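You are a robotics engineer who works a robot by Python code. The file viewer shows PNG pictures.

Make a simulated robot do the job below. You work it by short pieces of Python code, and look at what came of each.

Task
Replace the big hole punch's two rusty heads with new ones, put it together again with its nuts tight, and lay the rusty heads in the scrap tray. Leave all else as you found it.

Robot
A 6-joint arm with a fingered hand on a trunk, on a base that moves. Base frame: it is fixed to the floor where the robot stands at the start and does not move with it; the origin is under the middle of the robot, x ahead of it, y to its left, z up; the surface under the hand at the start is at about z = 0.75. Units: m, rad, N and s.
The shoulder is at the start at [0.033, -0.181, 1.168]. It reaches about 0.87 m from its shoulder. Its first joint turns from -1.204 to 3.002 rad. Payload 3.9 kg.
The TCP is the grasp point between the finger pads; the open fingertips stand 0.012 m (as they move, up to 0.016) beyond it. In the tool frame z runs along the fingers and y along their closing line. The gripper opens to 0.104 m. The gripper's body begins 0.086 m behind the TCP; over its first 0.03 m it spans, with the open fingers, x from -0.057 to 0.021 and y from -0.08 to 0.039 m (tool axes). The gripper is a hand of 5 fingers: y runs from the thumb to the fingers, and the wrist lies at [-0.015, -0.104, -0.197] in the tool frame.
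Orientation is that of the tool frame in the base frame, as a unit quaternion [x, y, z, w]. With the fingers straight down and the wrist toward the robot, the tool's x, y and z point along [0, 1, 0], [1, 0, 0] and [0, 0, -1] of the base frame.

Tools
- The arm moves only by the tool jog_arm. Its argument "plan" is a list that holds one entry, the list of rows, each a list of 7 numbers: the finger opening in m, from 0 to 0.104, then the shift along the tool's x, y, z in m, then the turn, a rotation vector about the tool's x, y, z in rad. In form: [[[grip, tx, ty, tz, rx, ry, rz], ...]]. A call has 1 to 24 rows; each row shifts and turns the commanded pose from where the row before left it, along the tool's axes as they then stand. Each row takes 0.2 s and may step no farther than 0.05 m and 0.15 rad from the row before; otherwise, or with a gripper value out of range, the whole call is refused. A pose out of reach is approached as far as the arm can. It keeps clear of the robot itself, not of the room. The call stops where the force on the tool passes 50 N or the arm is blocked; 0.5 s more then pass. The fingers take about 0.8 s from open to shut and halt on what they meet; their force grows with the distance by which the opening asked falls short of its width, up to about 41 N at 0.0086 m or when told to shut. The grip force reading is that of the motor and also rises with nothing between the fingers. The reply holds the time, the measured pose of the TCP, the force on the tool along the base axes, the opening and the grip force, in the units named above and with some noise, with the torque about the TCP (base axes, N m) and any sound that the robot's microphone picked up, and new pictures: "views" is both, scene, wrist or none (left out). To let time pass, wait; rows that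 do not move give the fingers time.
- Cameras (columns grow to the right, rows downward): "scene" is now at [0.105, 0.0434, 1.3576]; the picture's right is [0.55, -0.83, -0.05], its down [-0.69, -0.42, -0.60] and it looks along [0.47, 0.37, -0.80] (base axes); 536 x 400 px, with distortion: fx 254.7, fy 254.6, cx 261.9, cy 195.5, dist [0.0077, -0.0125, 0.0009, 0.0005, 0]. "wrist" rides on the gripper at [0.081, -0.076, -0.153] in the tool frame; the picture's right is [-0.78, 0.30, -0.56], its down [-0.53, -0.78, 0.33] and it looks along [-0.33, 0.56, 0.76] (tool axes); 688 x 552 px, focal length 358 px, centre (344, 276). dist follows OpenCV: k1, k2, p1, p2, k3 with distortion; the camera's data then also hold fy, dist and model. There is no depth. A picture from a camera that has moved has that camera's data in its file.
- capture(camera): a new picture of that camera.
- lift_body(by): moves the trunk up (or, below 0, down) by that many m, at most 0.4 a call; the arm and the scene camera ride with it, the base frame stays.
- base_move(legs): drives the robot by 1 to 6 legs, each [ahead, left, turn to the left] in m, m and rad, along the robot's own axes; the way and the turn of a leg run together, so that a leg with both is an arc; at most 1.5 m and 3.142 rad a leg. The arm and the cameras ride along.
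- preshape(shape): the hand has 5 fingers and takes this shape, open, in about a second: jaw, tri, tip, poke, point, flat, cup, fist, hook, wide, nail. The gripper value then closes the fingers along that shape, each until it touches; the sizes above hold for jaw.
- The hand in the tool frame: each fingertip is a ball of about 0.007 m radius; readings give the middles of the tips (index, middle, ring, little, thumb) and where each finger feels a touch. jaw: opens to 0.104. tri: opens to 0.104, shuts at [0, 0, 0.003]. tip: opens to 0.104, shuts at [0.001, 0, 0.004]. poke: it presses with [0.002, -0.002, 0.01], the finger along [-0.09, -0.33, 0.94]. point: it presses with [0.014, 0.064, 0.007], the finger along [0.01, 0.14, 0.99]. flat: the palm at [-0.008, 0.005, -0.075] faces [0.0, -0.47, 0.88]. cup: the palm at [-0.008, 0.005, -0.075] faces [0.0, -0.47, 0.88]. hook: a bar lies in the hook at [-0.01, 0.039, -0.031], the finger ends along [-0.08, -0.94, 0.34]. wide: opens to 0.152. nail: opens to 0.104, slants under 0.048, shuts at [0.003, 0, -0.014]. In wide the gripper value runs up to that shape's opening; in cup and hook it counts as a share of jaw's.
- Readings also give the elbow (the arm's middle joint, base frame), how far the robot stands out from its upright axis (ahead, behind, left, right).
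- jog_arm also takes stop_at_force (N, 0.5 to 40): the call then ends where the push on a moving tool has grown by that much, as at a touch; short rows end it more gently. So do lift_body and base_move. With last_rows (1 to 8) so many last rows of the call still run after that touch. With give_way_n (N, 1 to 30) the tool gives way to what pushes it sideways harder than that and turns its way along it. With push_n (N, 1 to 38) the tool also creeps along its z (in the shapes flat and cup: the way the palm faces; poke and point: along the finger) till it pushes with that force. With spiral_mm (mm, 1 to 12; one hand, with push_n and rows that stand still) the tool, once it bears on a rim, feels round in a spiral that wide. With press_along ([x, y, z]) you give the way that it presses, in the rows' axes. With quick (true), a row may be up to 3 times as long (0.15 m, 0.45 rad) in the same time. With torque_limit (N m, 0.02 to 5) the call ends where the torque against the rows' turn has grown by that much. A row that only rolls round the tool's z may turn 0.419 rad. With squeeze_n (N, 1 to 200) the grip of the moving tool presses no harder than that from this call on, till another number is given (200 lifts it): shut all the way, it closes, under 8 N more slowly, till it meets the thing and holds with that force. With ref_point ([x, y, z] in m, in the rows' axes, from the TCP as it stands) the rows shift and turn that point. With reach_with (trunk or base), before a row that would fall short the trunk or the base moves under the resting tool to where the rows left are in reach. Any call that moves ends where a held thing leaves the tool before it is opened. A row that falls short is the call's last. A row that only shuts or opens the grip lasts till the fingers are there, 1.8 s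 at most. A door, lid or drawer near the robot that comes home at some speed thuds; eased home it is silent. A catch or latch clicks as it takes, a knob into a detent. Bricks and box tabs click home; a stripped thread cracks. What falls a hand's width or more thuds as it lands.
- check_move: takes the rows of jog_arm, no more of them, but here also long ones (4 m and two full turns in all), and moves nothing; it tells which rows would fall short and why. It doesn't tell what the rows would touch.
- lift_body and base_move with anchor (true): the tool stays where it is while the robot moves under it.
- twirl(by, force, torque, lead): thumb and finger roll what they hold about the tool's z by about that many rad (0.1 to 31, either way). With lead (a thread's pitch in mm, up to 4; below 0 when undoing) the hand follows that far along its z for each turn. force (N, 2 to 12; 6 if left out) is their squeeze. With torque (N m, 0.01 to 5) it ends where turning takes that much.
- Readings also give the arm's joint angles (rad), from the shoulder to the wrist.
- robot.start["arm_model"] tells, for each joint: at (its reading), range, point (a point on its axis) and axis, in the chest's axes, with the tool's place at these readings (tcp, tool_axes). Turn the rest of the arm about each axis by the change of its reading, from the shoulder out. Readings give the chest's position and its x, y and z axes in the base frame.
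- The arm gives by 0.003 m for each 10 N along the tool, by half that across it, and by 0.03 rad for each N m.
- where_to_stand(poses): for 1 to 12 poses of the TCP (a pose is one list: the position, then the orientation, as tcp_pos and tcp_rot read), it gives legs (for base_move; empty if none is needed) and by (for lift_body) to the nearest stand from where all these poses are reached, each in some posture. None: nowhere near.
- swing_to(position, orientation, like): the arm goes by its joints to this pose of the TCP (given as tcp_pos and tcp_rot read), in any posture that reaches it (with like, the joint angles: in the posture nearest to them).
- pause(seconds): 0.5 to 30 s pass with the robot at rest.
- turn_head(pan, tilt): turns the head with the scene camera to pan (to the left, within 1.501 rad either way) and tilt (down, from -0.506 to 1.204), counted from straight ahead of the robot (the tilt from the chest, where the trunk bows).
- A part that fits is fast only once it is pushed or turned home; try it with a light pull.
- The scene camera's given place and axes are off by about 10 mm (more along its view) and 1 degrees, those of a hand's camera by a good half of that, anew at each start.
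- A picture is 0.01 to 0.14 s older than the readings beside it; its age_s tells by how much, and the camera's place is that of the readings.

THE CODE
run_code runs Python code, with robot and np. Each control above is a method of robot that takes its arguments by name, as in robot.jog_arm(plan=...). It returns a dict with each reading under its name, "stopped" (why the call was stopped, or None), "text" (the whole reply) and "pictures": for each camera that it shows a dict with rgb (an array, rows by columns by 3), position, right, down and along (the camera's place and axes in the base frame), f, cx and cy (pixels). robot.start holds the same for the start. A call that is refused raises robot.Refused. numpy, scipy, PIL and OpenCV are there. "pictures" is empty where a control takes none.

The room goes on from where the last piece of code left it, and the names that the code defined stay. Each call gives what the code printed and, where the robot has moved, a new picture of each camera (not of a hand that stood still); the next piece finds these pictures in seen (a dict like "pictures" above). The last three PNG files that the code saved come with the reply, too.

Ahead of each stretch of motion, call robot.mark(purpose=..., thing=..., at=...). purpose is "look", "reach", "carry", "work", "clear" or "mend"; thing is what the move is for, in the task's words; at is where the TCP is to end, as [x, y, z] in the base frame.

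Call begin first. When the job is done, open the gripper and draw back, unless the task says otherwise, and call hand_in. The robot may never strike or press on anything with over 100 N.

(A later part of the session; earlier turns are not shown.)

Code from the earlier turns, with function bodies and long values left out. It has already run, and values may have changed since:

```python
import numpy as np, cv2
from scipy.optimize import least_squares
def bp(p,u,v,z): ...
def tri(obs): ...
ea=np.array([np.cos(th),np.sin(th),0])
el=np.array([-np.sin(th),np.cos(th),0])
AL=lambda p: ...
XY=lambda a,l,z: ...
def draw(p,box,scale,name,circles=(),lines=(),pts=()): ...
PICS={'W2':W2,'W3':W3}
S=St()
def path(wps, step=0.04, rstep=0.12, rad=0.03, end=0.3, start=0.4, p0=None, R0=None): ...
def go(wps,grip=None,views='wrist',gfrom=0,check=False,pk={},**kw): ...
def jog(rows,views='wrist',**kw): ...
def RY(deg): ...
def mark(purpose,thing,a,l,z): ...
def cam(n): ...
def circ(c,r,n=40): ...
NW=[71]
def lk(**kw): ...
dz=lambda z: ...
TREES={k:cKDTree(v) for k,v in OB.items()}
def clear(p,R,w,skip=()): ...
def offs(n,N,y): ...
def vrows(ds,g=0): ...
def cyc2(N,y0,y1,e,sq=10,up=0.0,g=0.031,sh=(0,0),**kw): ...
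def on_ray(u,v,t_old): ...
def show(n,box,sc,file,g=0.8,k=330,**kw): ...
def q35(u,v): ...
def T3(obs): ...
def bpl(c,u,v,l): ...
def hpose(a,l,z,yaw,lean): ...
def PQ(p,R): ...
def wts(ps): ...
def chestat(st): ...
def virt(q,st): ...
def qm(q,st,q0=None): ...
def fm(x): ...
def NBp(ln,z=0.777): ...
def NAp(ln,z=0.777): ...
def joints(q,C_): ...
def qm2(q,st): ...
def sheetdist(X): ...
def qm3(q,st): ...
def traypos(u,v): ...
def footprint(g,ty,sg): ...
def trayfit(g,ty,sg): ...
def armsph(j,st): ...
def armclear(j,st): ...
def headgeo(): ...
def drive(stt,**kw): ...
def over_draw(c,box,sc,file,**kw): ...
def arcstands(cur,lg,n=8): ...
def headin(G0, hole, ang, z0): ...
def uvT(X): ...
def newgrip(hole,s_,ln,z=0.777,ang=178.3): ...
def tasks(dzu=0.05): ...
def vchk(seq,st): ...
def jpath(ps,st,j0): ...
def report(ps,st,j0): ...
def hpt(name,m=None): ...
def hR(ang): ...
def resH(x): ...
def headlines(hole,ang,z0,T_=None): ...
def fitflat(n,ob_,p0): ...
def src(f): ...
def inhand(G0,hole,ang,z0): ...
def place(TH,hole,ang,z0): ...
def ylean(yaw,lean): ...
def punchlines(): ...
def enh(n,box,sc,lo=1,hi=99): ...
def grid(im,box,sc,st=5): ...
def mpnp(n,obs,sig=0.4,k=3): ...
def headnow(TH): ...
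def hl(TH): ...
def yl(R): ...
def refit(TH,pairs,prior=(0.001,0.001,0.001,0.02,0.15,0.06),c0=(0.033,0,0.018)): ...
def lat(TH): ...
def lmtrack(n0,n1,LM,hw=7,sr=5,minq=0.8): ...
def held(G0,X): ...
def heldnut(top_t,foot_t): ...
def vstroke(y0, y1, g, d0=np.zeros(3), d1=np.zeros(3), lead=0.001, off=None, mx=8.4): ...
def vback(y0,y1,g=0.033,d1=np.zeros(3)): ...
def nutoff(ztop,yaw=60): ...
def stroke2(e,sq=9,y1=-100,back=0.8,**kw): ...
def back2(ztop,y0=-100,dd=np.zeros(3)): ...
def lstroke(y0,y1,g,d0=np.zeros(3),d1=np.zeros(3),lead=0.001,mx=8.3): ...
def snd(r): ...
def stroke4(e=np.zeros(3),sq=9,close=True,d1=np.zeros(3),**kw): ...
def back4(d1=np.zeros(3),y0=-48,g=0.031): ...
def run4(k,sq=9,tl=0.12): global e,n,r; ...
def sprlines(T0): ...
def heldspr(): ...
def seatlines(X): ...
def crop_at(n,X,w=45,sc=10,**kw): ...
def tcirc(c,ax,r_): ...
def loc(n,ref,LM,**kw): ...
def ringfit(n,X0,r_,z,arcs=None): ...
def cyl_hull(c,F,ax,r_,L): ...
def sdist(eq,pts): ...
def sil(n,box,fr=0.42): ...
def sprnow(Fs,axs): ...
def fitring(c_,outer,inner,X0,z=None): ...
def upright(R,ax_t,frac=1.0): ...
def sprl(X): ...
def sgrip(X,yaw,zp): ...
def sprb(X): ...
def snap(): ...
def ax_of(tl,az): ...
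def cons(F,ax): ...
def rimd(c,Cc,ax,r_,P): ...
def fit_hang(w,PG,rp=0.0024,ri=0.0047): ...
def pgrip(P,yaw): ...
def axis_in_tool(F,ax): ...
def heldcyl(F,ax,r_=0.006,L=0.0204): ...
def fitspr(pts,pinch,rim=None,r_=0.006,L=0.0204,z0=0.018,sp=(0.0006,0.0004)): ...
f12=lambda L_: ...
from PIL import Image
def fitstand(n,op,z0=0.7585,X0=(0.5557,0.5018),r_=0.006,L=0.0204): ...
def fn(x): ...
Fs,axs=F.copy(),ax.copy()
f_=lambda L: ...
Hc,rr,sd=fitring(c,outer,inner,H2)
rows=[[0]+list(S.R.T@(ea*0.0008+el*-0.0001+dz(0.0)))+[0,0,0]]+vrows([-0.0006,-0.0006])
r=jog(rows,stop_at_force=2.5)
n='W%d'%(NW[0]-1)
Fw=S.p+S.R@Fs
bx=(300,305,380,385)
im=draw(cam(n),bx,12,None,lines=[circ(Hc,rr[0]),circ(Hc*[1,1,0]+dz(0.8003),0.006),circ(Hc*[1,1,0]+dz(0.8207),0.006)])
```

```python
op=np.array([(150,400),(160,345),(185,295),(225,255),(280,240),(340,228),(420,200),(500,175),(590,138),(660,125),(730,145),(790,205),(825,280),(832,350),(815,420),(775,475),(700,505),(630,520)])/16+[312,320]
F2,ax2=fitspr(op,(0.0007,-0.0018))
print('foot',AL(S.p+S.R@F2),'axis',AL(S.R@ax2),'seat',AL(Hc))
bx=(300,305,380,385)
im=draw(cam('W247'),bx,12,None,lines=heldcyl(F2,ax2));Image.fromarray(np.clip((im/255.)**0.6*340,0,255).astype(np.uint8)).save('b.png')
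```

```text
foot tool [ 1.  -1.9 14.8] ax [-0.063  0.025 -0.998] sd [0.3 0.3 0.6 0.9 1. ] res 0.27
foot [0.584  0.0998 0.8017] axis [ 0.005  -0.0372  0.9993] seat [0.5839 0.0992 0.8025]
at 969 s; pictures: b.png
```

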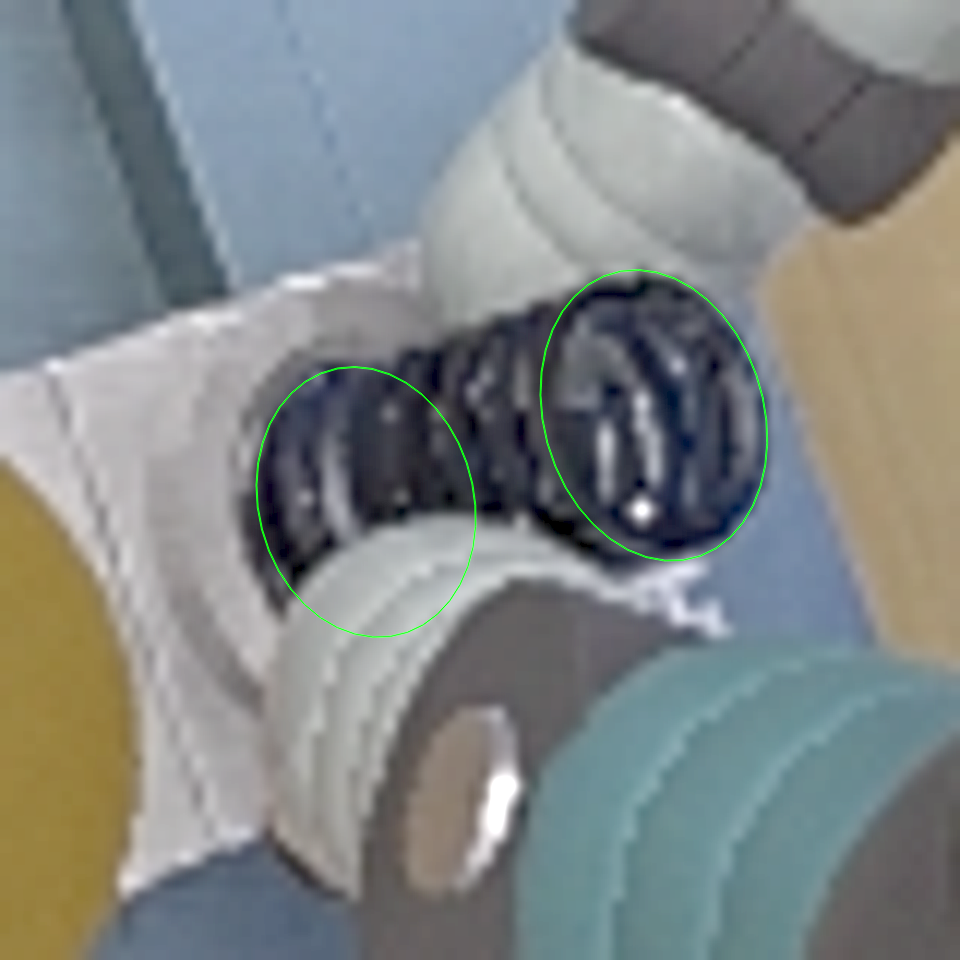

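```python
rows=[[0]+list(S.R.T@(el*-0.0003+dz(0.001)))+[0,0,0],[0]+list(S.R.T@(el*-0.0005+ea*0.0001))+[0,0,0]]
r=jog(rows)
_=lk();n='W%d'%(NW[0]-1);print(n, r['fingertips'])
print('foot',AL(S.p+S.R@F2),'axis',AL(S.R@ax2),'seat',AL(Hc))
bx=(300,305,380,385)
im=draw(cam(n),bx,12,None,lines=[circ(Hc,rr[0]),circ(Hc,rr[1])]+heldcyl(F2,ax2));Image.fromarray(np.clip((im/255.)**0.6*340,0,255).astype(np.uint8)).save('b.png')
Image.fromarray(np.array(grid(enh(n,(312,320,372,365),16,0.5,75),(312,320,372,365),16))).save('a.png')
```

```text
t 969.6 stop None | al [0.5832 0.0999 0.8162] d [ 2.4 -0.  -0.1] yaw 45.1 tilt [0.055 0.01 ] F [0.3 0.7 0.5] T [ 0.05 -0.02  0.02] w 0.0082 gf 4.8 q [0.394, 0.803, 0.0, 1.26, 1.237, -1.203, -0.873]
   > touch: [[0.0007, 0.0041, 0.0041], -, -, -, [0.0009, -0.0086, 0.0032]]
  look W248 8 pts; perr [0.5 0.2 0.5] [ 0.5 -0.3  1. ] hand [0.5852 0.0999 0.8168] tilt [0.0563 0.0105] yaw 45.07
W248 [[0.0012, 0.0087, 0.0046], [-0.0081, -0.0029, -0.0564], [-0.0245, -0.0048, -0.064], [-0.0367, -0.0057, -0.0685], [-0.0004, -0.0128, 0.003]]
foot [0.584  0.0994 0.802 ] axis [ 0.0059 -0.0377  0.9993] seat [0.5839 0.0992 0.8025]
at 970 s; pictures: scene, wrist, b.png, a.png
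```

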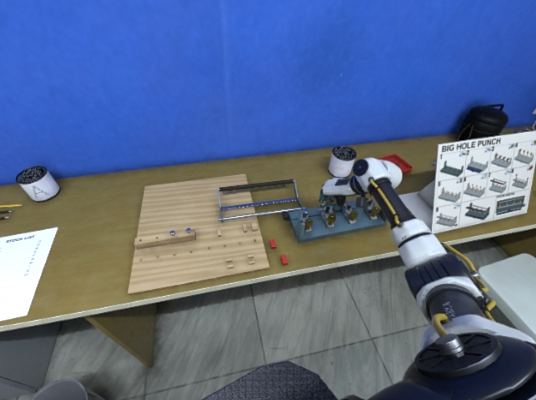

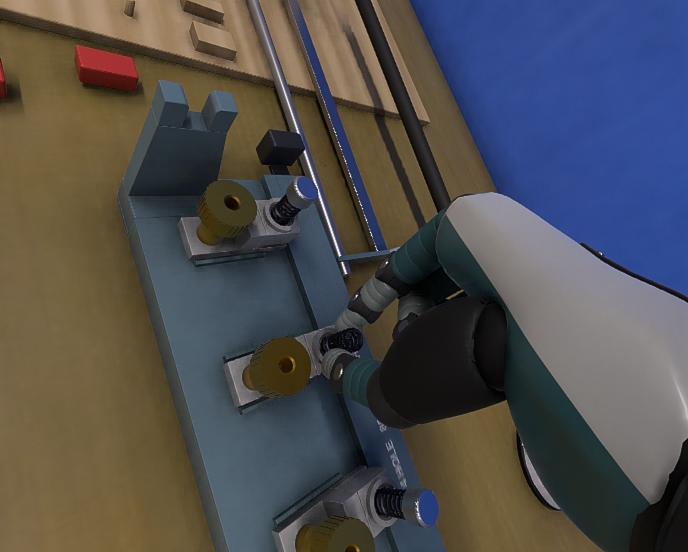

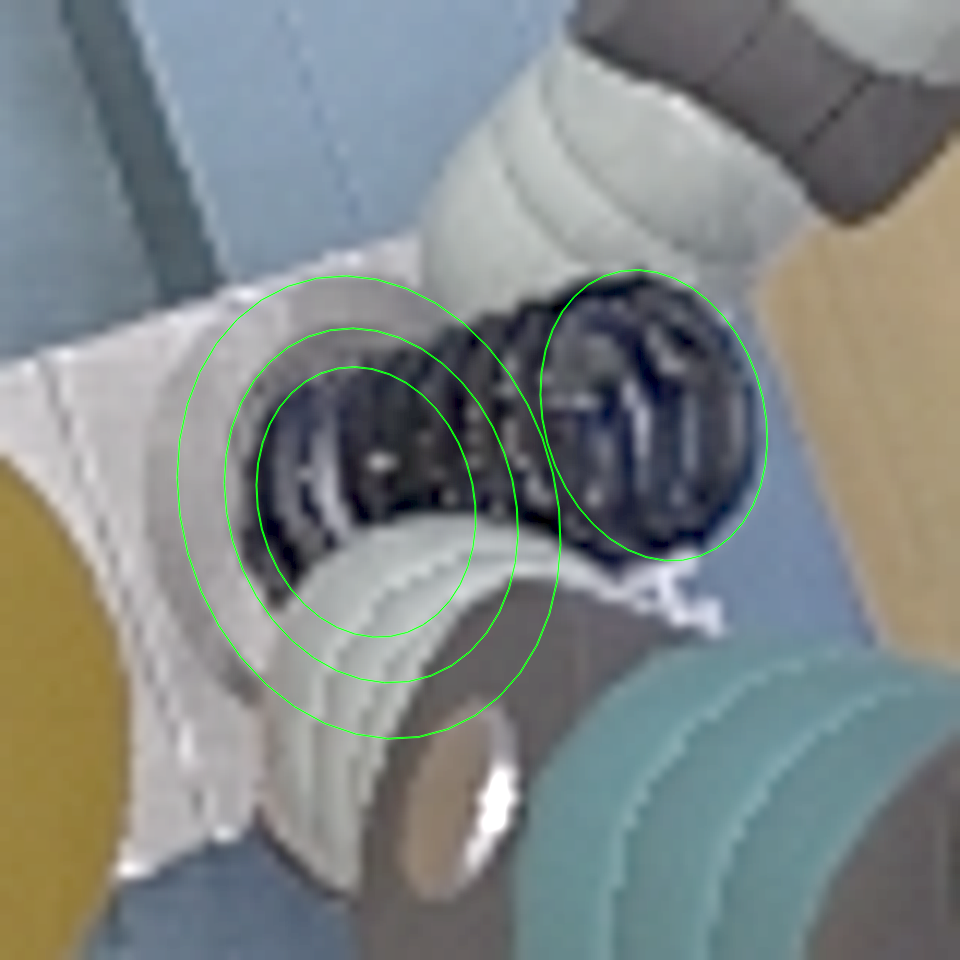

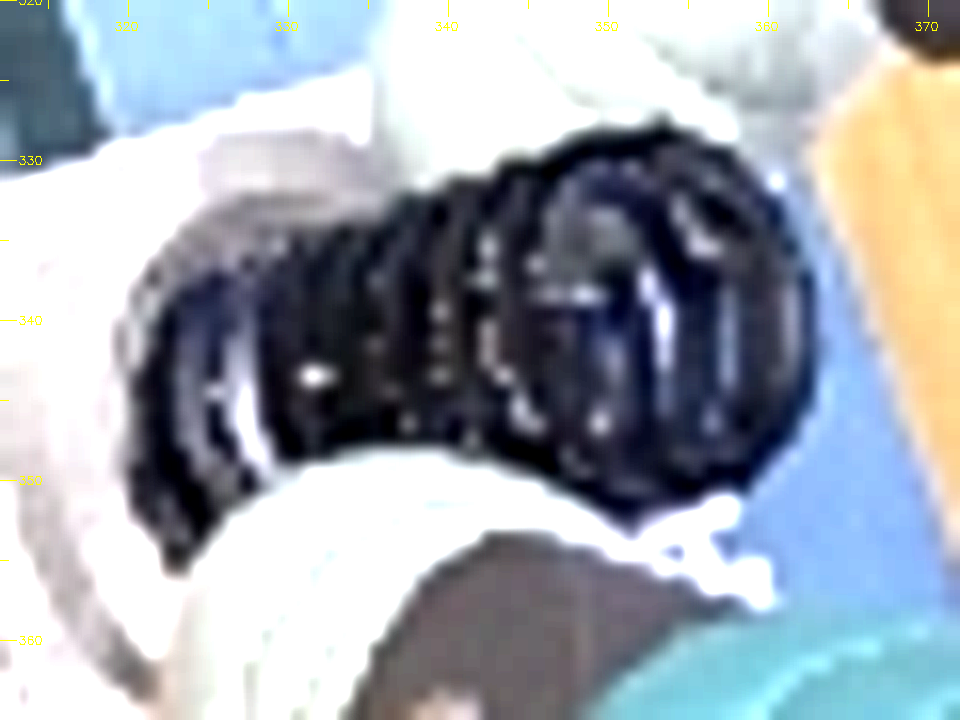

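```python
op=np.array([(128,430),(140,360),(170,305),(215,268),(290,240),(350,222),(430,190),(510,163),(590,130),(655,122),(720,143),(775,200),(808,270),(816,350),(800,420),(760,475),(695,505),(630,518)])/16+[312,320]
F2,ax2=fitspr(op,(0.0007,-0.0018))
print('foot',AL(S.p+S.R@F2),'axis',AL(S.R@ax2),'seat',AL(Hc))
bx=(300,305,380,385)
im=draw(cam('W248'),bx,12,None,lines=[circ(Hc*[1,1,0]+dz(0.8003),0.006),circ(Hc*[1,1,0]+dz(0.8207),0.006)]);Image.fromarray(np.clip((im/255.)**0.6*340,0,255).astype(np.uint8)).save('b.png')
```

```text
foot tool [ 1.4 -2.5 15.2] ax [-0.074  0.065 -0.995] sd [0.3 0.3 0.5 0.9 1.1] res 0.18
foot [0.5833 0.0992 0.8015] axis [ 0.0416 -0.0168  0.999 ] seat [0.5839 0.0992 0.8025]
at 970 s; pictures: b.png
```

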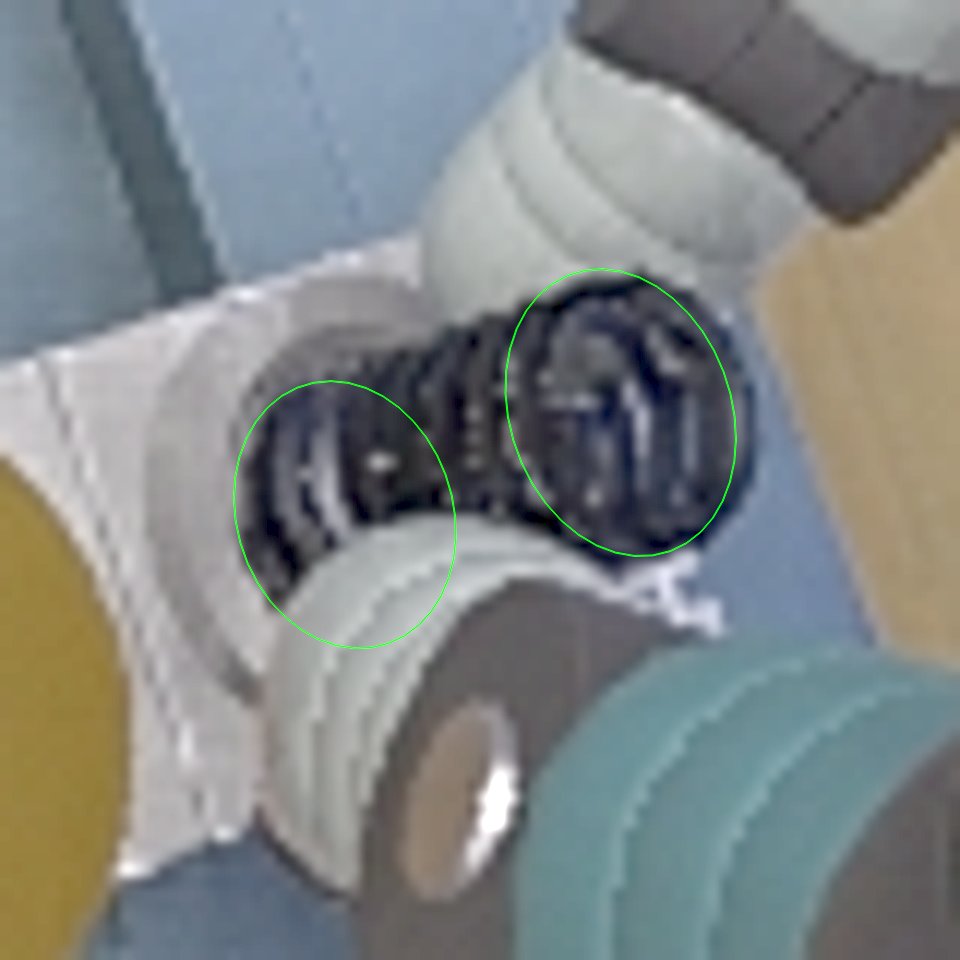

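```python
mark('clear','spring of head 2',0.585,0.0999,0.8168)
r=jog([[0.020,0,0,0,0,0,0]])
_=lk();n='W%d'%(NW[0]-1);print(n, r['fingertips'])
bx=(300,305,380,385)
im=draw(cam(n),bx,12,None,lines=[circ(Hc,rr[0]),circ(Hc*[1,1,0]+dz(0.8003),0.006),circ(Hc*[1,1,0]+dz(0.8207),0.006)]);Image.fromarray(np.clip((im/255.)**0.6*340,0,255).astype(np.uint8)).save('b.png')
```

```text
t 971.1 stop None | al [0.5836 0.0986 0.8168] d [1.5 0.9 0.7] yaw 45.0 tilt [0.057 0.009] F [-0.1  0.  -0.4] T [ 0.02 -0.03 -0.01] w 0.0212 gf 0.1 q [0.394, 0.805, 0.0, 1.26, 1.237, -1.201, -0.873]
   > mean force: [0.17, 0.37, 0.24]
  look W249 7 pts; perr [ 0.2  0.5 -0.1] [0.7 0.1 1.1] hand [0.5848 0.0994 0.8169] tilt [0.0569 0.0098] yaw 45.03
W249 [[-0.0005, 0.0176, 0.0039], [-0.0098, -0.006, -0.0512], [-0.0246, -0.0055, -0.0577], [-0.0367, -0.0092, -0.0626], [-0.0002, -0.0178, 0.0029]]
at 971 s; pictures: scene, wrist, b.png
```

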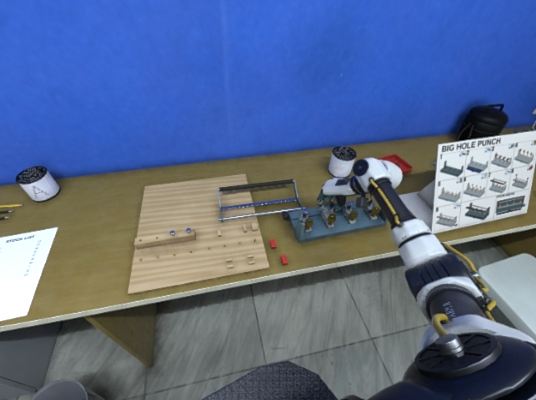

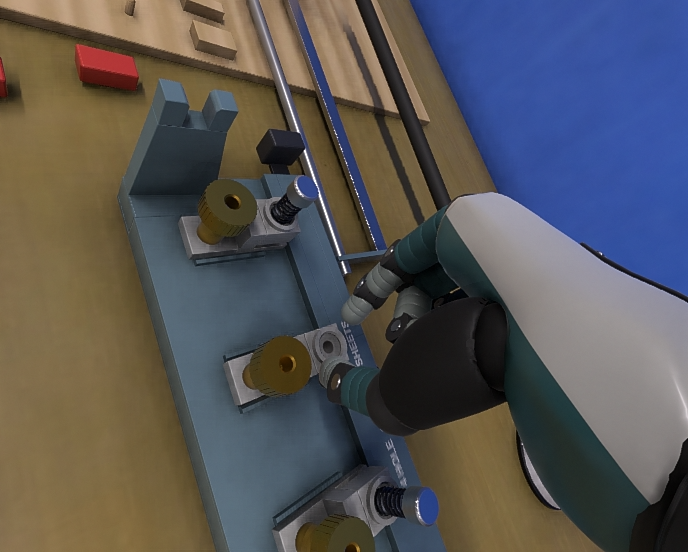

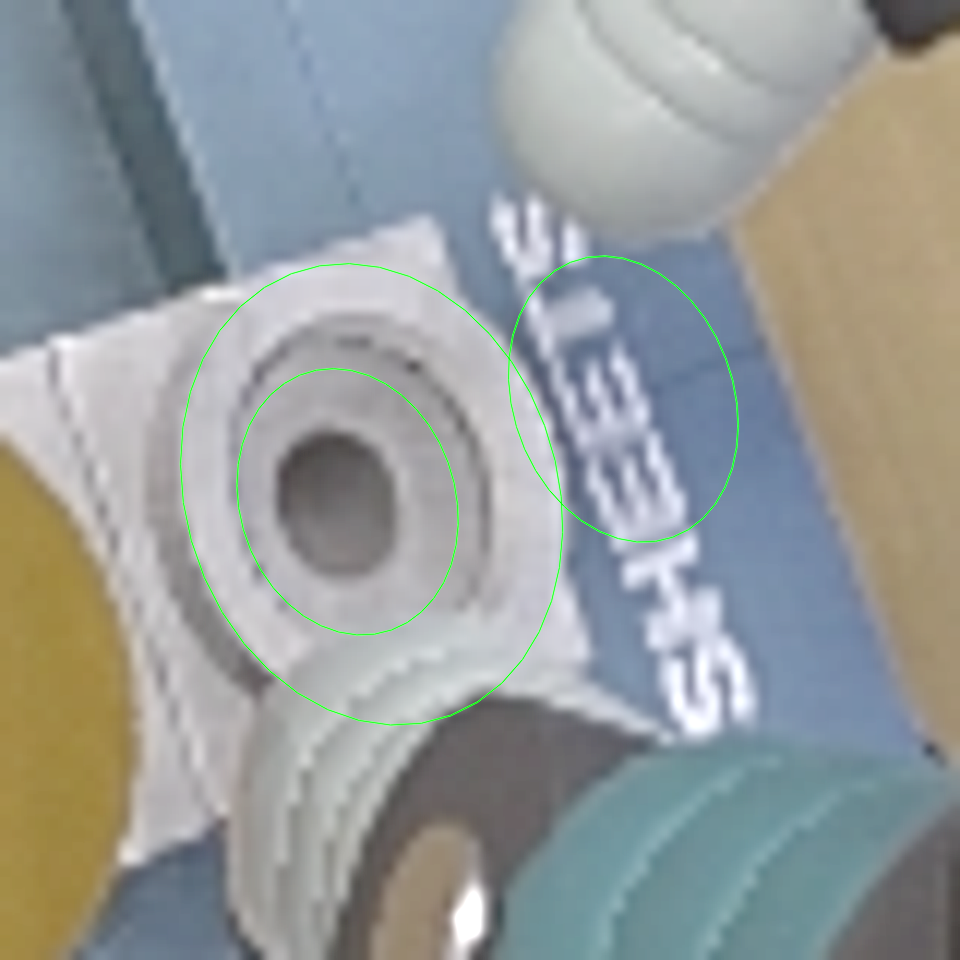

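```python
print(r['text'])
sc=robot.capture(camera='scene')['pictures']['scene']
Image.fromarray(sc['rgb']).crop((240,120,440,290)).resize((1200,1020),Image.BICUBIC).save('a.png')
d_=np.abs(PICS['W249']['rgb'].astype(float)-PICS['W248']['rgb'].astype(float)).mean(2)
Image.fromarray(np.clip(d_*4,0,255).astype(np.uint8)).resize((1032,828)).save('b.png')
print([k for k in PICS if not k.startswith('W')][-8:])
```

```text
clock: 971.1
tcp_pos: [0.5436, 0.2381, 0.8175]
tcp_rot: [0.268, 0.963, 0.018, 0.022]
force: [-0.1, 0.0, -0.4]
mean force: [0.17, 0.37, 0.24]
ft_torque: [0.03, -0.02, -0.01]
grip_width: 0.0212
grip_force: 0.1
shape: tip
fingertips: [[-0.0005, 0.0176, 0.0039], [-0.0098, -0.006, -0.0512], [-0.0246, -0.0055, -0.0577], [-0.0367, -0.0092, -0.0626], [-0.0002, -0.0178, 0.0029]]
joint angles: [0.394, 0.805, 0.0, 1.26, 1.237, -1.201, -0.873]
elbow: [0.1731, 0.1407, 1.0232]
joints allow a turn about the tool's z of: [3.142, -0.524]
trunk travel left (down, up): [-0.334, 0.123]
robot x, y, heading: [-0.129, 0.4642, 0.455]
stands out: [0.551, 0.32, 0.284, 0.618]
chest position: [-0.1402, 0.4508, 1.2295]
chest axes: [[0.8981, 0.4378, -0.0425], [-0.438, 0.899, 0.004], [0.0399, 0.015, 0.9991]]
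head pan, tilt: [-0.449, 0.75]
[]
at 971 s; pictures: a.png, b.png
```

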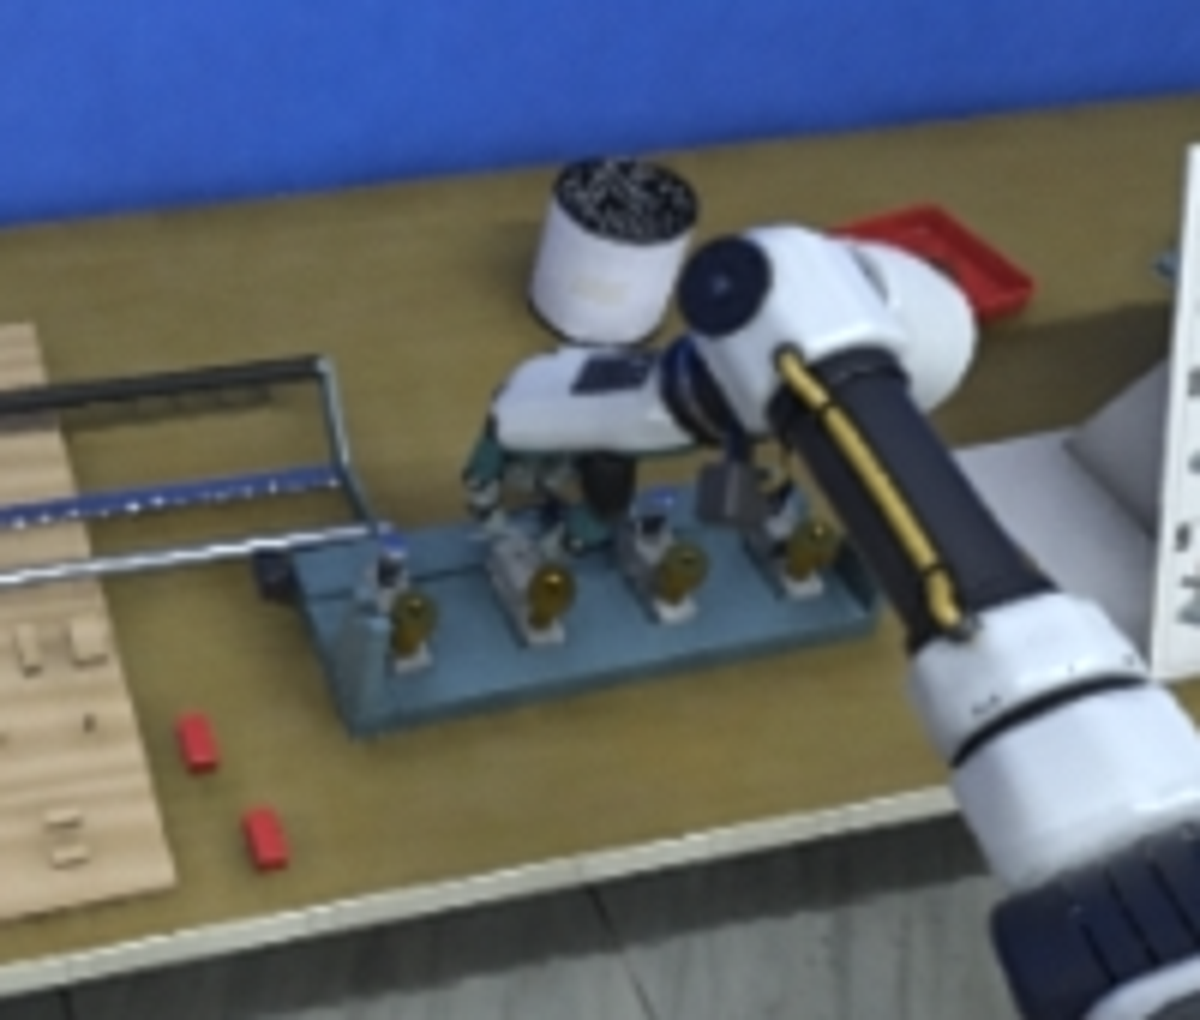

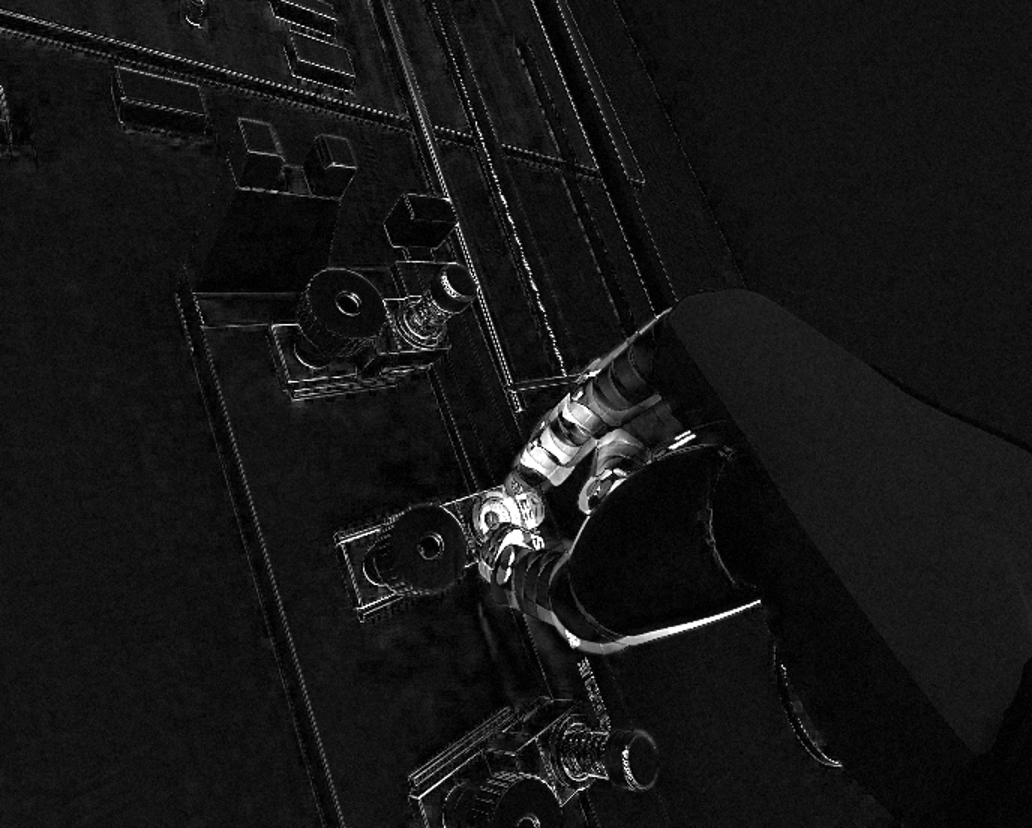

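```python
acc=np.mean([robot.capture(camera='scene')['pictures']['scene']['rgb'].astype(float) for _ in range(6)],0)
bx=(310,185,360,230)
im=Image.fromarray(np.clip((acc/255)**0.7*300,0,255).astype(np.uint8)).crop(bx).resize((1000,900),Image.BICUBIC);im.save('a.png')
c=cam('W249')
for z in (0.756,0.775,0.781,0.787): print(z,AL(bp(c,377.5,367.5,z)))
n=snap();print(n)
Image.fromarray(np.array(grid(enh(n,(340,330,420,440),9,1,95),(340,330,420,440),9))).save('b.png')
```

```text
0.756 [0.6522 0.0719 0.756 ]
0.775 [0.6348 0.0746 0.775 ]
0.781 [0.6293 0.0754 0.781 ]
0.787 [0.6238 0.0762 0.787 ]
W250
at 971 s; pictures: a.png, b.png
```

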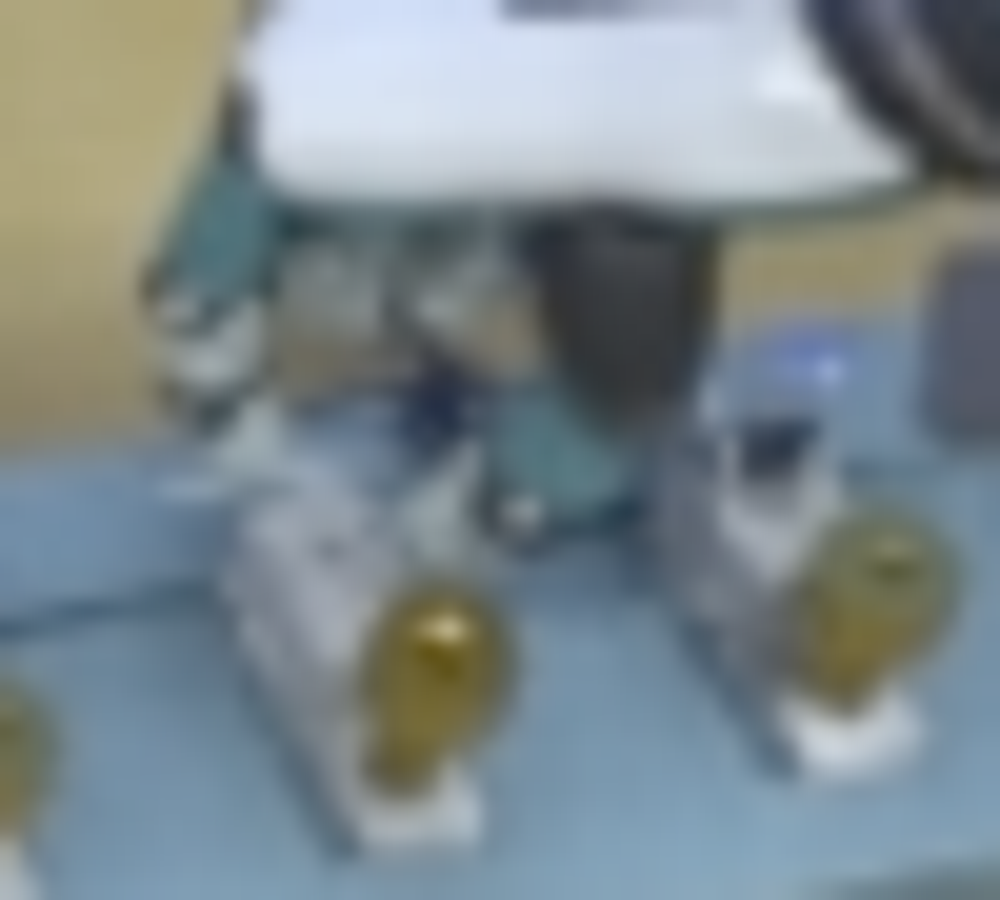

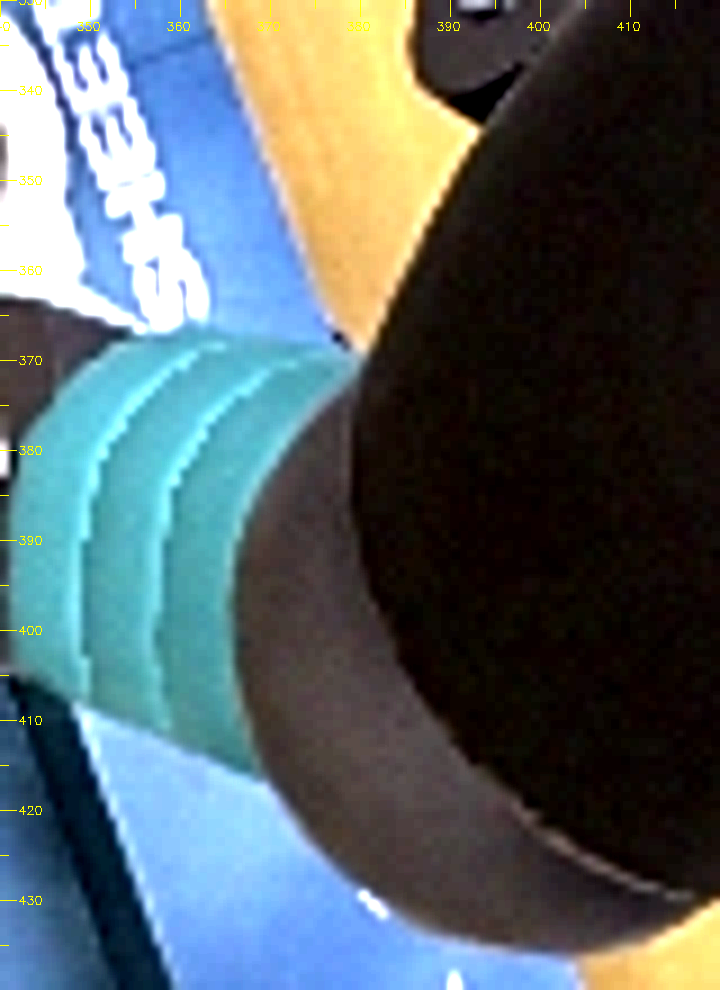

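```python
mark('mend','spring of head 2',0.618,0.070,0.84)
wps=[(S.p+dz(0.02),S.R),(XY(0.618,0.070,0.84),RY(45))]
ps=path(wps,step=0.025,rad=0.02);print([clear(p_,R_,0.021) for p_,R_ in ps])
r=go(wps,pk=dict(step=0.025,rad=0.02))
_=lk();n='W%d'%(NW[0]-1);print(n)
im,b=crop_at(n,XY(0.62,0.068,0.785),w=60,sc=8);Image.fromarray(im).save('a.png');print(b)
```

```text
[(np.float64(46.2), 'nut3', 'T'), (np.float64(44.9), 'pin3', 'T'), (np.float64(33.9), 'pin3', 'T'), (np.float64(29.0), 'pin3', 'T'), (np.float64(27.5), 'pin3', 'T')]
t 973.3 stop None | al [0.6172 0.0705 0.8407] d [1.  0.8 0.2] yaw 45.0 tilt [-0.001  0.003] F [ 0.3 -0.4 -0.1] T [-0.    0.02 -0.05] w 0.0211 gf 0.1 q [0.728, 0.737, 0.0, 0.892, 1.101, -1.361, -1.037]
  look W251 12 pts; perr [ 0.5  0.  -0.5] [-0.3  0.2  1.3] hand [0.6185 0.0707 0.8405] tilt [-0.002   0.0027] yaw 45.00
W251
(242, 300, 362, 420)
at 973 s; pictures: scene, wrist, a.png
```

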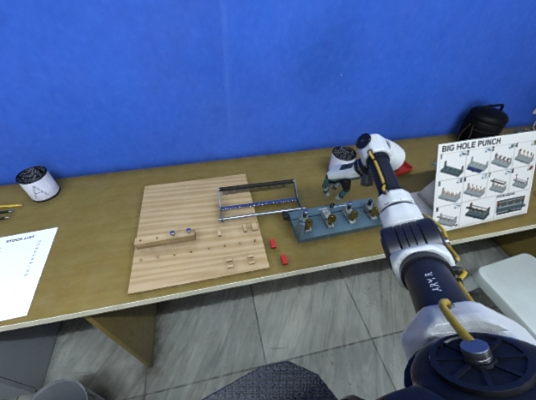

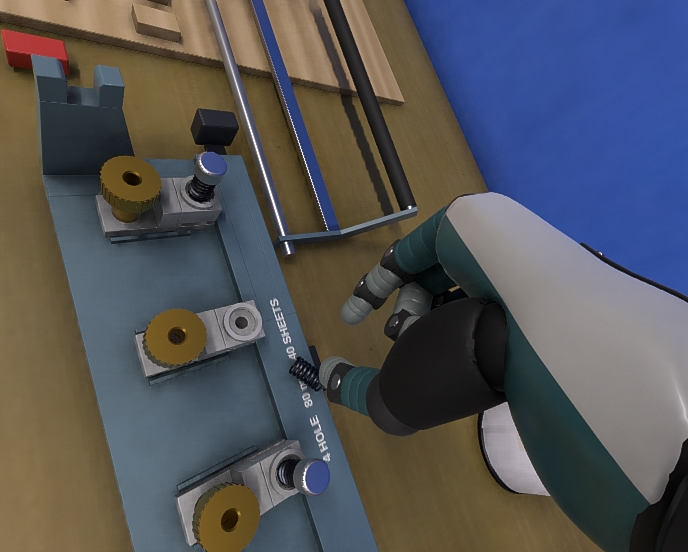

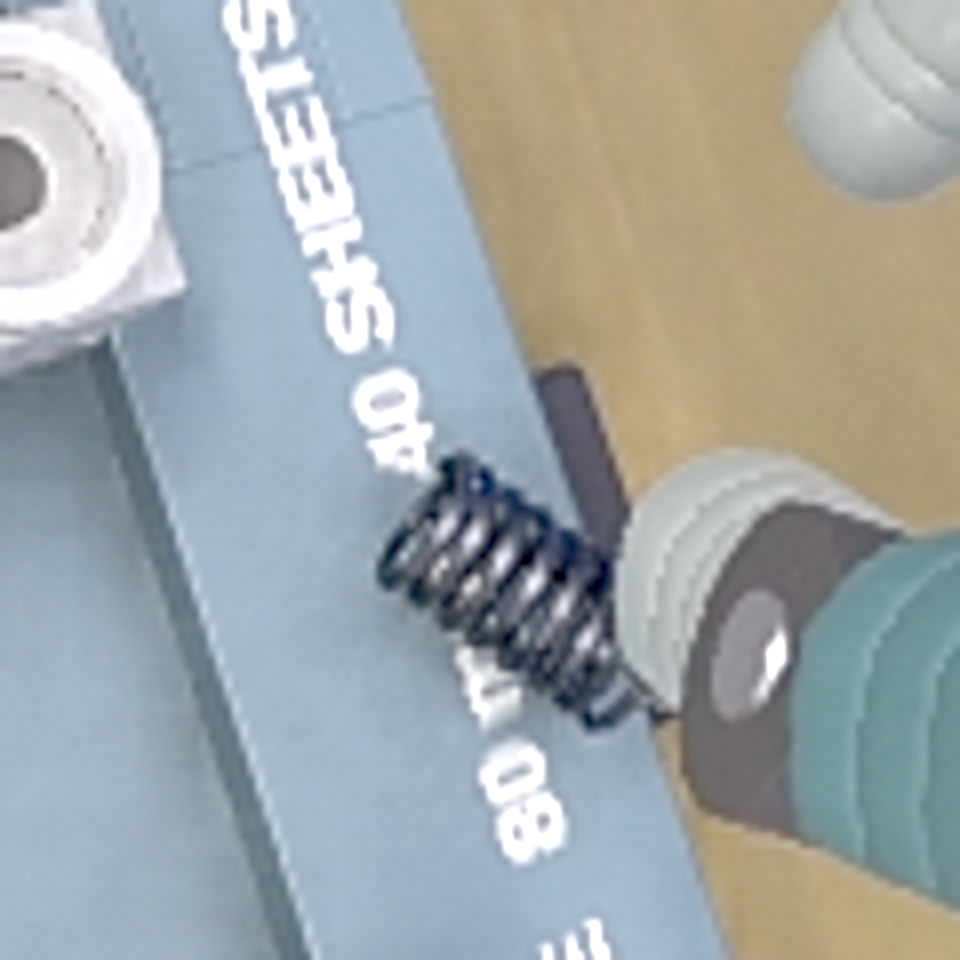

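```python
bx=(280,345,335,400)
Image.fromarray(np.array(grid(enh('W251',bx,17,0.5,90),bx,17))).save('a.png')
b1=(335,315,375,370);b2=(262,292,302,347)
Image.fromarray(np.hstack([np.array(grid(enh('W249',b1,14,1,99.5),b1,14)),np.array(grid(enh('W251',b2,14,1,99.5),b2,14))])).save('b.png')
```

```text
at 973 s; pictures: a.png, b.png
```

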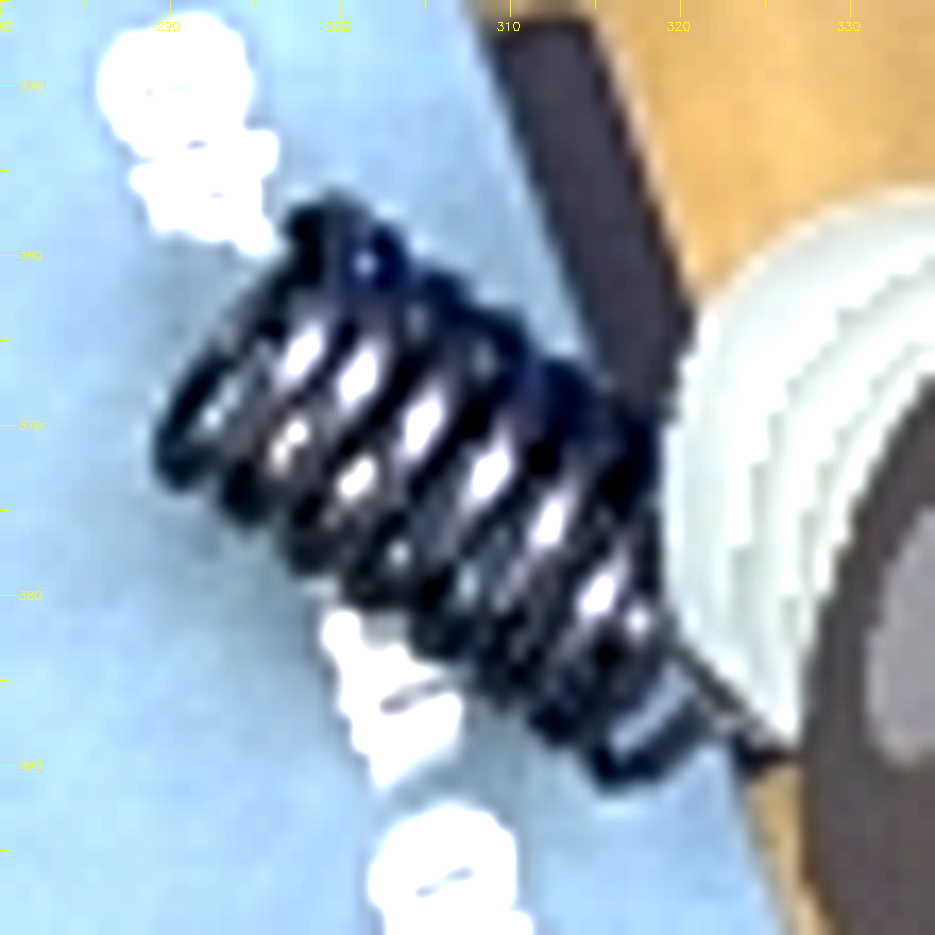

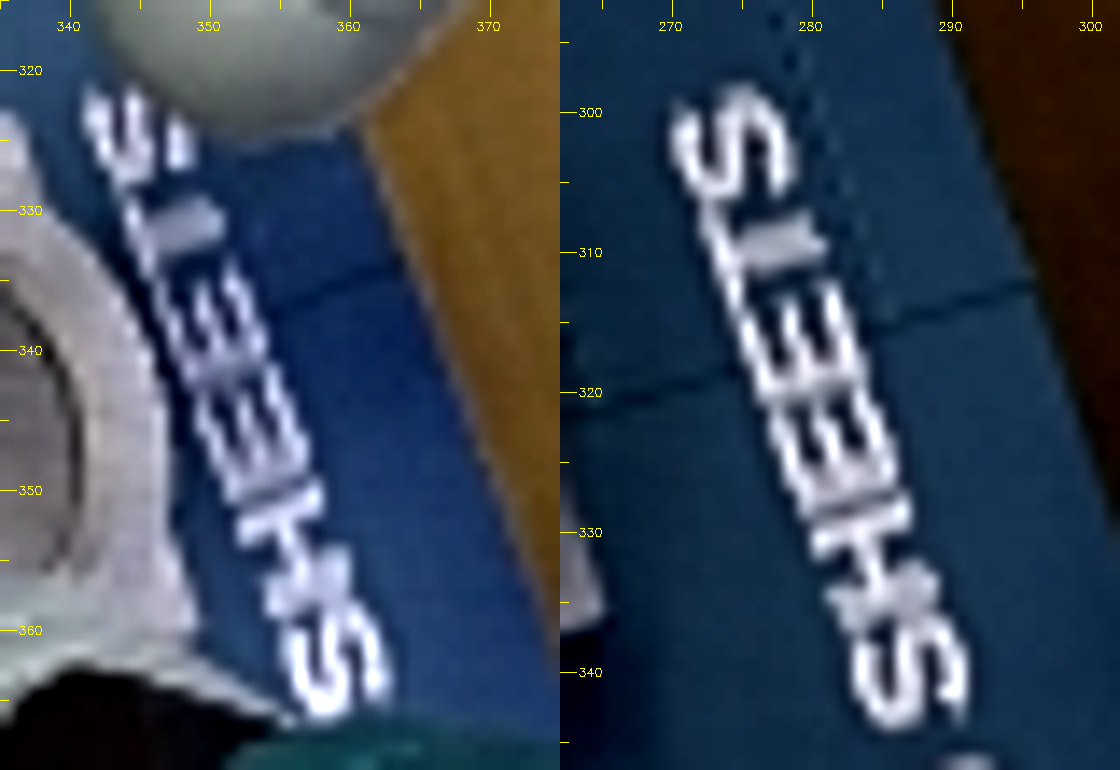

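```python
c0,c1=cam('W249'),cam('W251')
for a_,b_ in [((363.8,334.0),(295.6,312.3)),((348.6,331.2),(277.8,309.6)),((356.0,354.0),(284.3,332.0))]:
    X,res=tri([(c0,*a_),(c1,*b_)]);print(AL(X),res)
op=np.array([(155,455),(175,400),(225,335),(290,215),(335,192),(400,232),(460,285),(520,320),(580,365),(645,420),(178,490),(245,525),(310,575),(375,610),(440,655),(505,705),(555,745),(615,785),(660,778),(705,735)])/17+[280,345]
def fitlie(n,op,zl,x0):
    c=cam(n)
    def get(x):
        u=np.cos(x[2])*ea+np.sin(x[2])*el;return XY(x[0],x[1],zl+0.006),u
    def fn(x):
        M,u=get(x);return sdist(cyl_hull(c,M-u*x[3]/2,u,0.006,x[3]),op)
    s_=least_squares(fn,list(x0)+[0.0204],x_scale=[.001,.001,.05,.001],loss='soft_l1');M,u=get(s_.x);print('mid',AL(M),'dir %.1f'%np.degrees(s_.x[2]),'L',s_.x[3].round(4),'res',np.std(s_.fun).round(2),np.mean(s_.fun).round(2));return M,u
for zl in (0.777,0.779,0.781,0.783):
    M,u=fitlie('W251',op,zl,(0.615,0.065,-0.8))
```

```text
[0.6294 0.0988 0.78  ] [array([ 0. , -0.2]), array([-0. ,  0.2])]
[0.6176 0.1038 0.7802] [array([-0.,  0.]), array([ 0., -0.])]
[0.617  0.0887 0.7799] [array([-0.,  0.]), array([ 0., -0.])]
mid [0.622  0.0587 0.783 ] dir -51.1 L 0.0211 res 0.4 -0.22
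mid [0.5641 0.1271 0.785 ] dir -50.1 L 0.2731 res 2.26 -1.41
mid [0.5452 0.1537 0.787 ] dir -51.7 L 0.2618 res 2.05 -1.24
mid [0.6188 0.0591 0.789 ] dir -50.6 L 0.0203 res 0.48 -0.38
at 973 s; pictures: none, as the robot has not moved
```

```python
ZL=0.7800
Ml,ul=fitlie('W251',op,ZL,(0.6205,0.059,-0.89))
im,b=crop_at('W251',Ml,w=30,sc=14,lines=[tcirc(Ml-ul*0.0102,ul,0.006),tcirc(Ml+ul*0.0102,ul,0.006)]);Image.fromarray(im).save('a.png')
print(AL(Ml-ul*0.0102),AL(Ml+ul*0.0102))
print(robot.start['arm_model'])
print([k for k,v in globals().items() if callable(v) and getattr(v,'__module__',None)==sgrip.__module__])
```

```text
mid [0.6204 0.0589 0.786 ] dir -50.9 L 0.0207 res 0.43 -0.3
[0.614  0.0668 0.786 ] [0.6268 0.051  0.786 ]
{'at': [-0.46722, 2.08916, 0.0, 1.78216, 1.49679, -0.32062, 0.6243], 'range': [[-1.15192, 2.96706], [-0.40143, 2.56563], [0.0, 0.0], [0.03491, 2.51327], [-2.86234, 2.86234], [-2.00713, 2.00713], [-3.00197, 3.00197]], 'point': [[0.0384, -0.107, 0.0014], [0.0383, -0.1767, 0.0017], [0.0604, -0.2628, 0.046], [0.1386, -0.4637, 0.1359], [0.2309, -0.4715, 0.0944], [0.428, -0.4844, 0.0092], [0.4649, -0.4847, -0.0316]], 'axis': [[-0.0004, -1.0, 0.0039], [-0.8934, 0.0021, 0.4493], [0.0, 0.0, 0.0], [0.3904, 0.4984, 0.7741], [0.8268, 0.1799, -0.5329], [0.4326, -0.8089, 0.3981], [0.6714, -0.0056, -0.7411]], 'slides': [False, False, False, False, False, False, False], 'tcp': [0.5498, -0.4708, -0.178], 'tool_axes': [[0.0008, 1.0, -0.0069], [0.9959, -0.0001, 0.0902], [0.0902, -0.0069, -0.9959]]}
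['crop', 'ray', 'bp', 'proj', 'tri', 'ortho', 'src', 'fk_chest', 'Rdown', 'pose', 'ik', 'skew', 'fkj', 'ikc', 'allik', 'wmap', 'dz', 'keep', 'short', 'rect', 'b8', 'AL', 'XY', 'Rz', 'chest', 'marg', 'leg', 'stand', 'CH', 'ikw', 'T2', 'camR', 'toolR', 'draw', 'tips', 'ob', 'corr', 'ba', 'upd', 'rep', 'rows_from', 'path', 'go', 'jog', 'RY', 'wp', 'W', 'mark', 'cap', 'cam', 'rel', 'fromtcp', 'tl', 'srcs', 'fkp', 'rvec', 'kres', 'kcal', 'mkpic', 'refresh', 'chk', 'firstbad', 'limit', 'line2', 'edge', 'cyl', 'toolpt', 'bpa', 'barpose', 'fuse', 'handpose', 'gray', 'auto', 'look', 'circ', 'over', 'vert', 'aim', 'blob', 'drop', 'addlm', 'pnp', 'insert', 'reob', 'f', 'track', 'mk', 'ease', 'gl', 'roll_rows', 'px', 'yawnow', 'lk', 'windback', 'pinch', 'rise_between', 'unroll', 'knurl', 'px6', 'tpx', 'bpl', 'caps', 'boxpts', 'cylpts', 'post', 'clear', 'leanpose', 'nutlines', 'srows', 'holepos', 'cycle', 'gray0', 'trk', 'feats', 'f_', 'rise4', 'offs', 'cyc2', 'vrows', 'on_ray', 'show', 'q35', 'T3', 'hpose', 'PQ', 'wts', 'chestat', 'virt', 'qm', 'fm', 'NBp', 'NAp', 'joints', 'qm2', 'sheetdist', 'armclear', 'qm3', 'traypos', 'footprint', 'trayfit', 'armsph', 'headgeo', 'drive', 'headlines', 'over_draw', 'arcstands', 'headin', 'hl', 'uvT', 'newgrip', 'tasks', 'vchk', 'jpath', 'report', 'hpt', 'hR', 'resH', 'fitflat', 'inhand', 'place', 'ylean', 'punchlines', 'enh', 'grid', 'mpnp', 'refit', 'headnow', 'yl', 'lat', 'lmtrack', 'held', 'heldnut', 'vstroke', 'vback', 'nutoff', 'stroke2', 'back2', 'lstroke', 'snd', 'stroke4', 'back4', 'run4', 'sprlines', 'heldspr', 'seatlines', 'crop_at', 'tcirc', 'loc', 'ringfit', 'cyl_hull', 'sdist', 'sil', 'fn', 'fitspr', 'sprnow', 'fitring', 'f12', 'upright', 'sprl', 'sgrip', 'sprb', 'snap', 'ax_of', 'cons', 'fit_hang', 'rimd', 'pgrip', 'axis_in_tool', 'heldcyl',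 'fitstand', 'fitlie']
at 973 s; pictures: a.png
```

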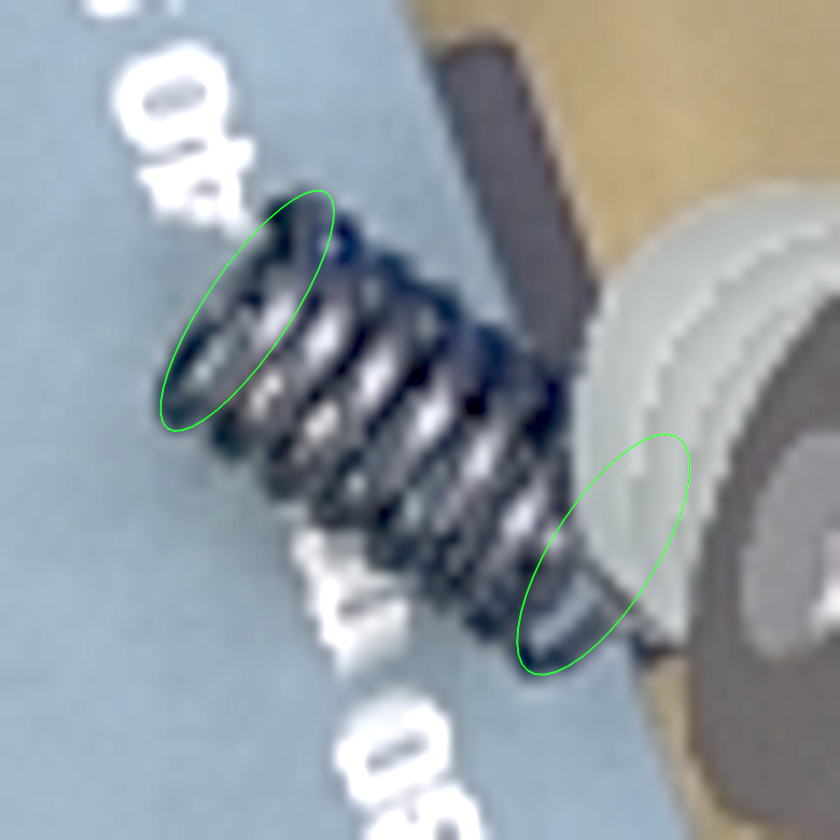

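```python
for k,t in TREES.items(): print(k,t.data.min(0).round(3),t.data.max(0).round(3))
```

```text
postR [ 0.516 -0.098  0.775] [ 0.565 -0.088  0.844]
postL [0.516 0.207 0.775] [0.565 0.217 0.844]
nut1 [0.535 0.167 0.804] [0.56  0.191 0.816]
pin1 [0.576 0.172 0.8  ] [0.59  0.186 0.83 ]
blk1 [0.562 0.168 0.775] [0.597 0.19  0.802]
nut3 [0.535 0.007 0.804] [0.56  0.032 0.816]
pin3 [0.576 0.013 0.8  ] [0.59  0.026 0.83 ]
blk3 [0.562 0.008 0.775] [0.597 0.03  0.802]
blk4 [ 0.562 -0.072  0.775] [ 0.597 -0.05   0.802]
at 973 s; pictures: none, as the robot has not moved
```

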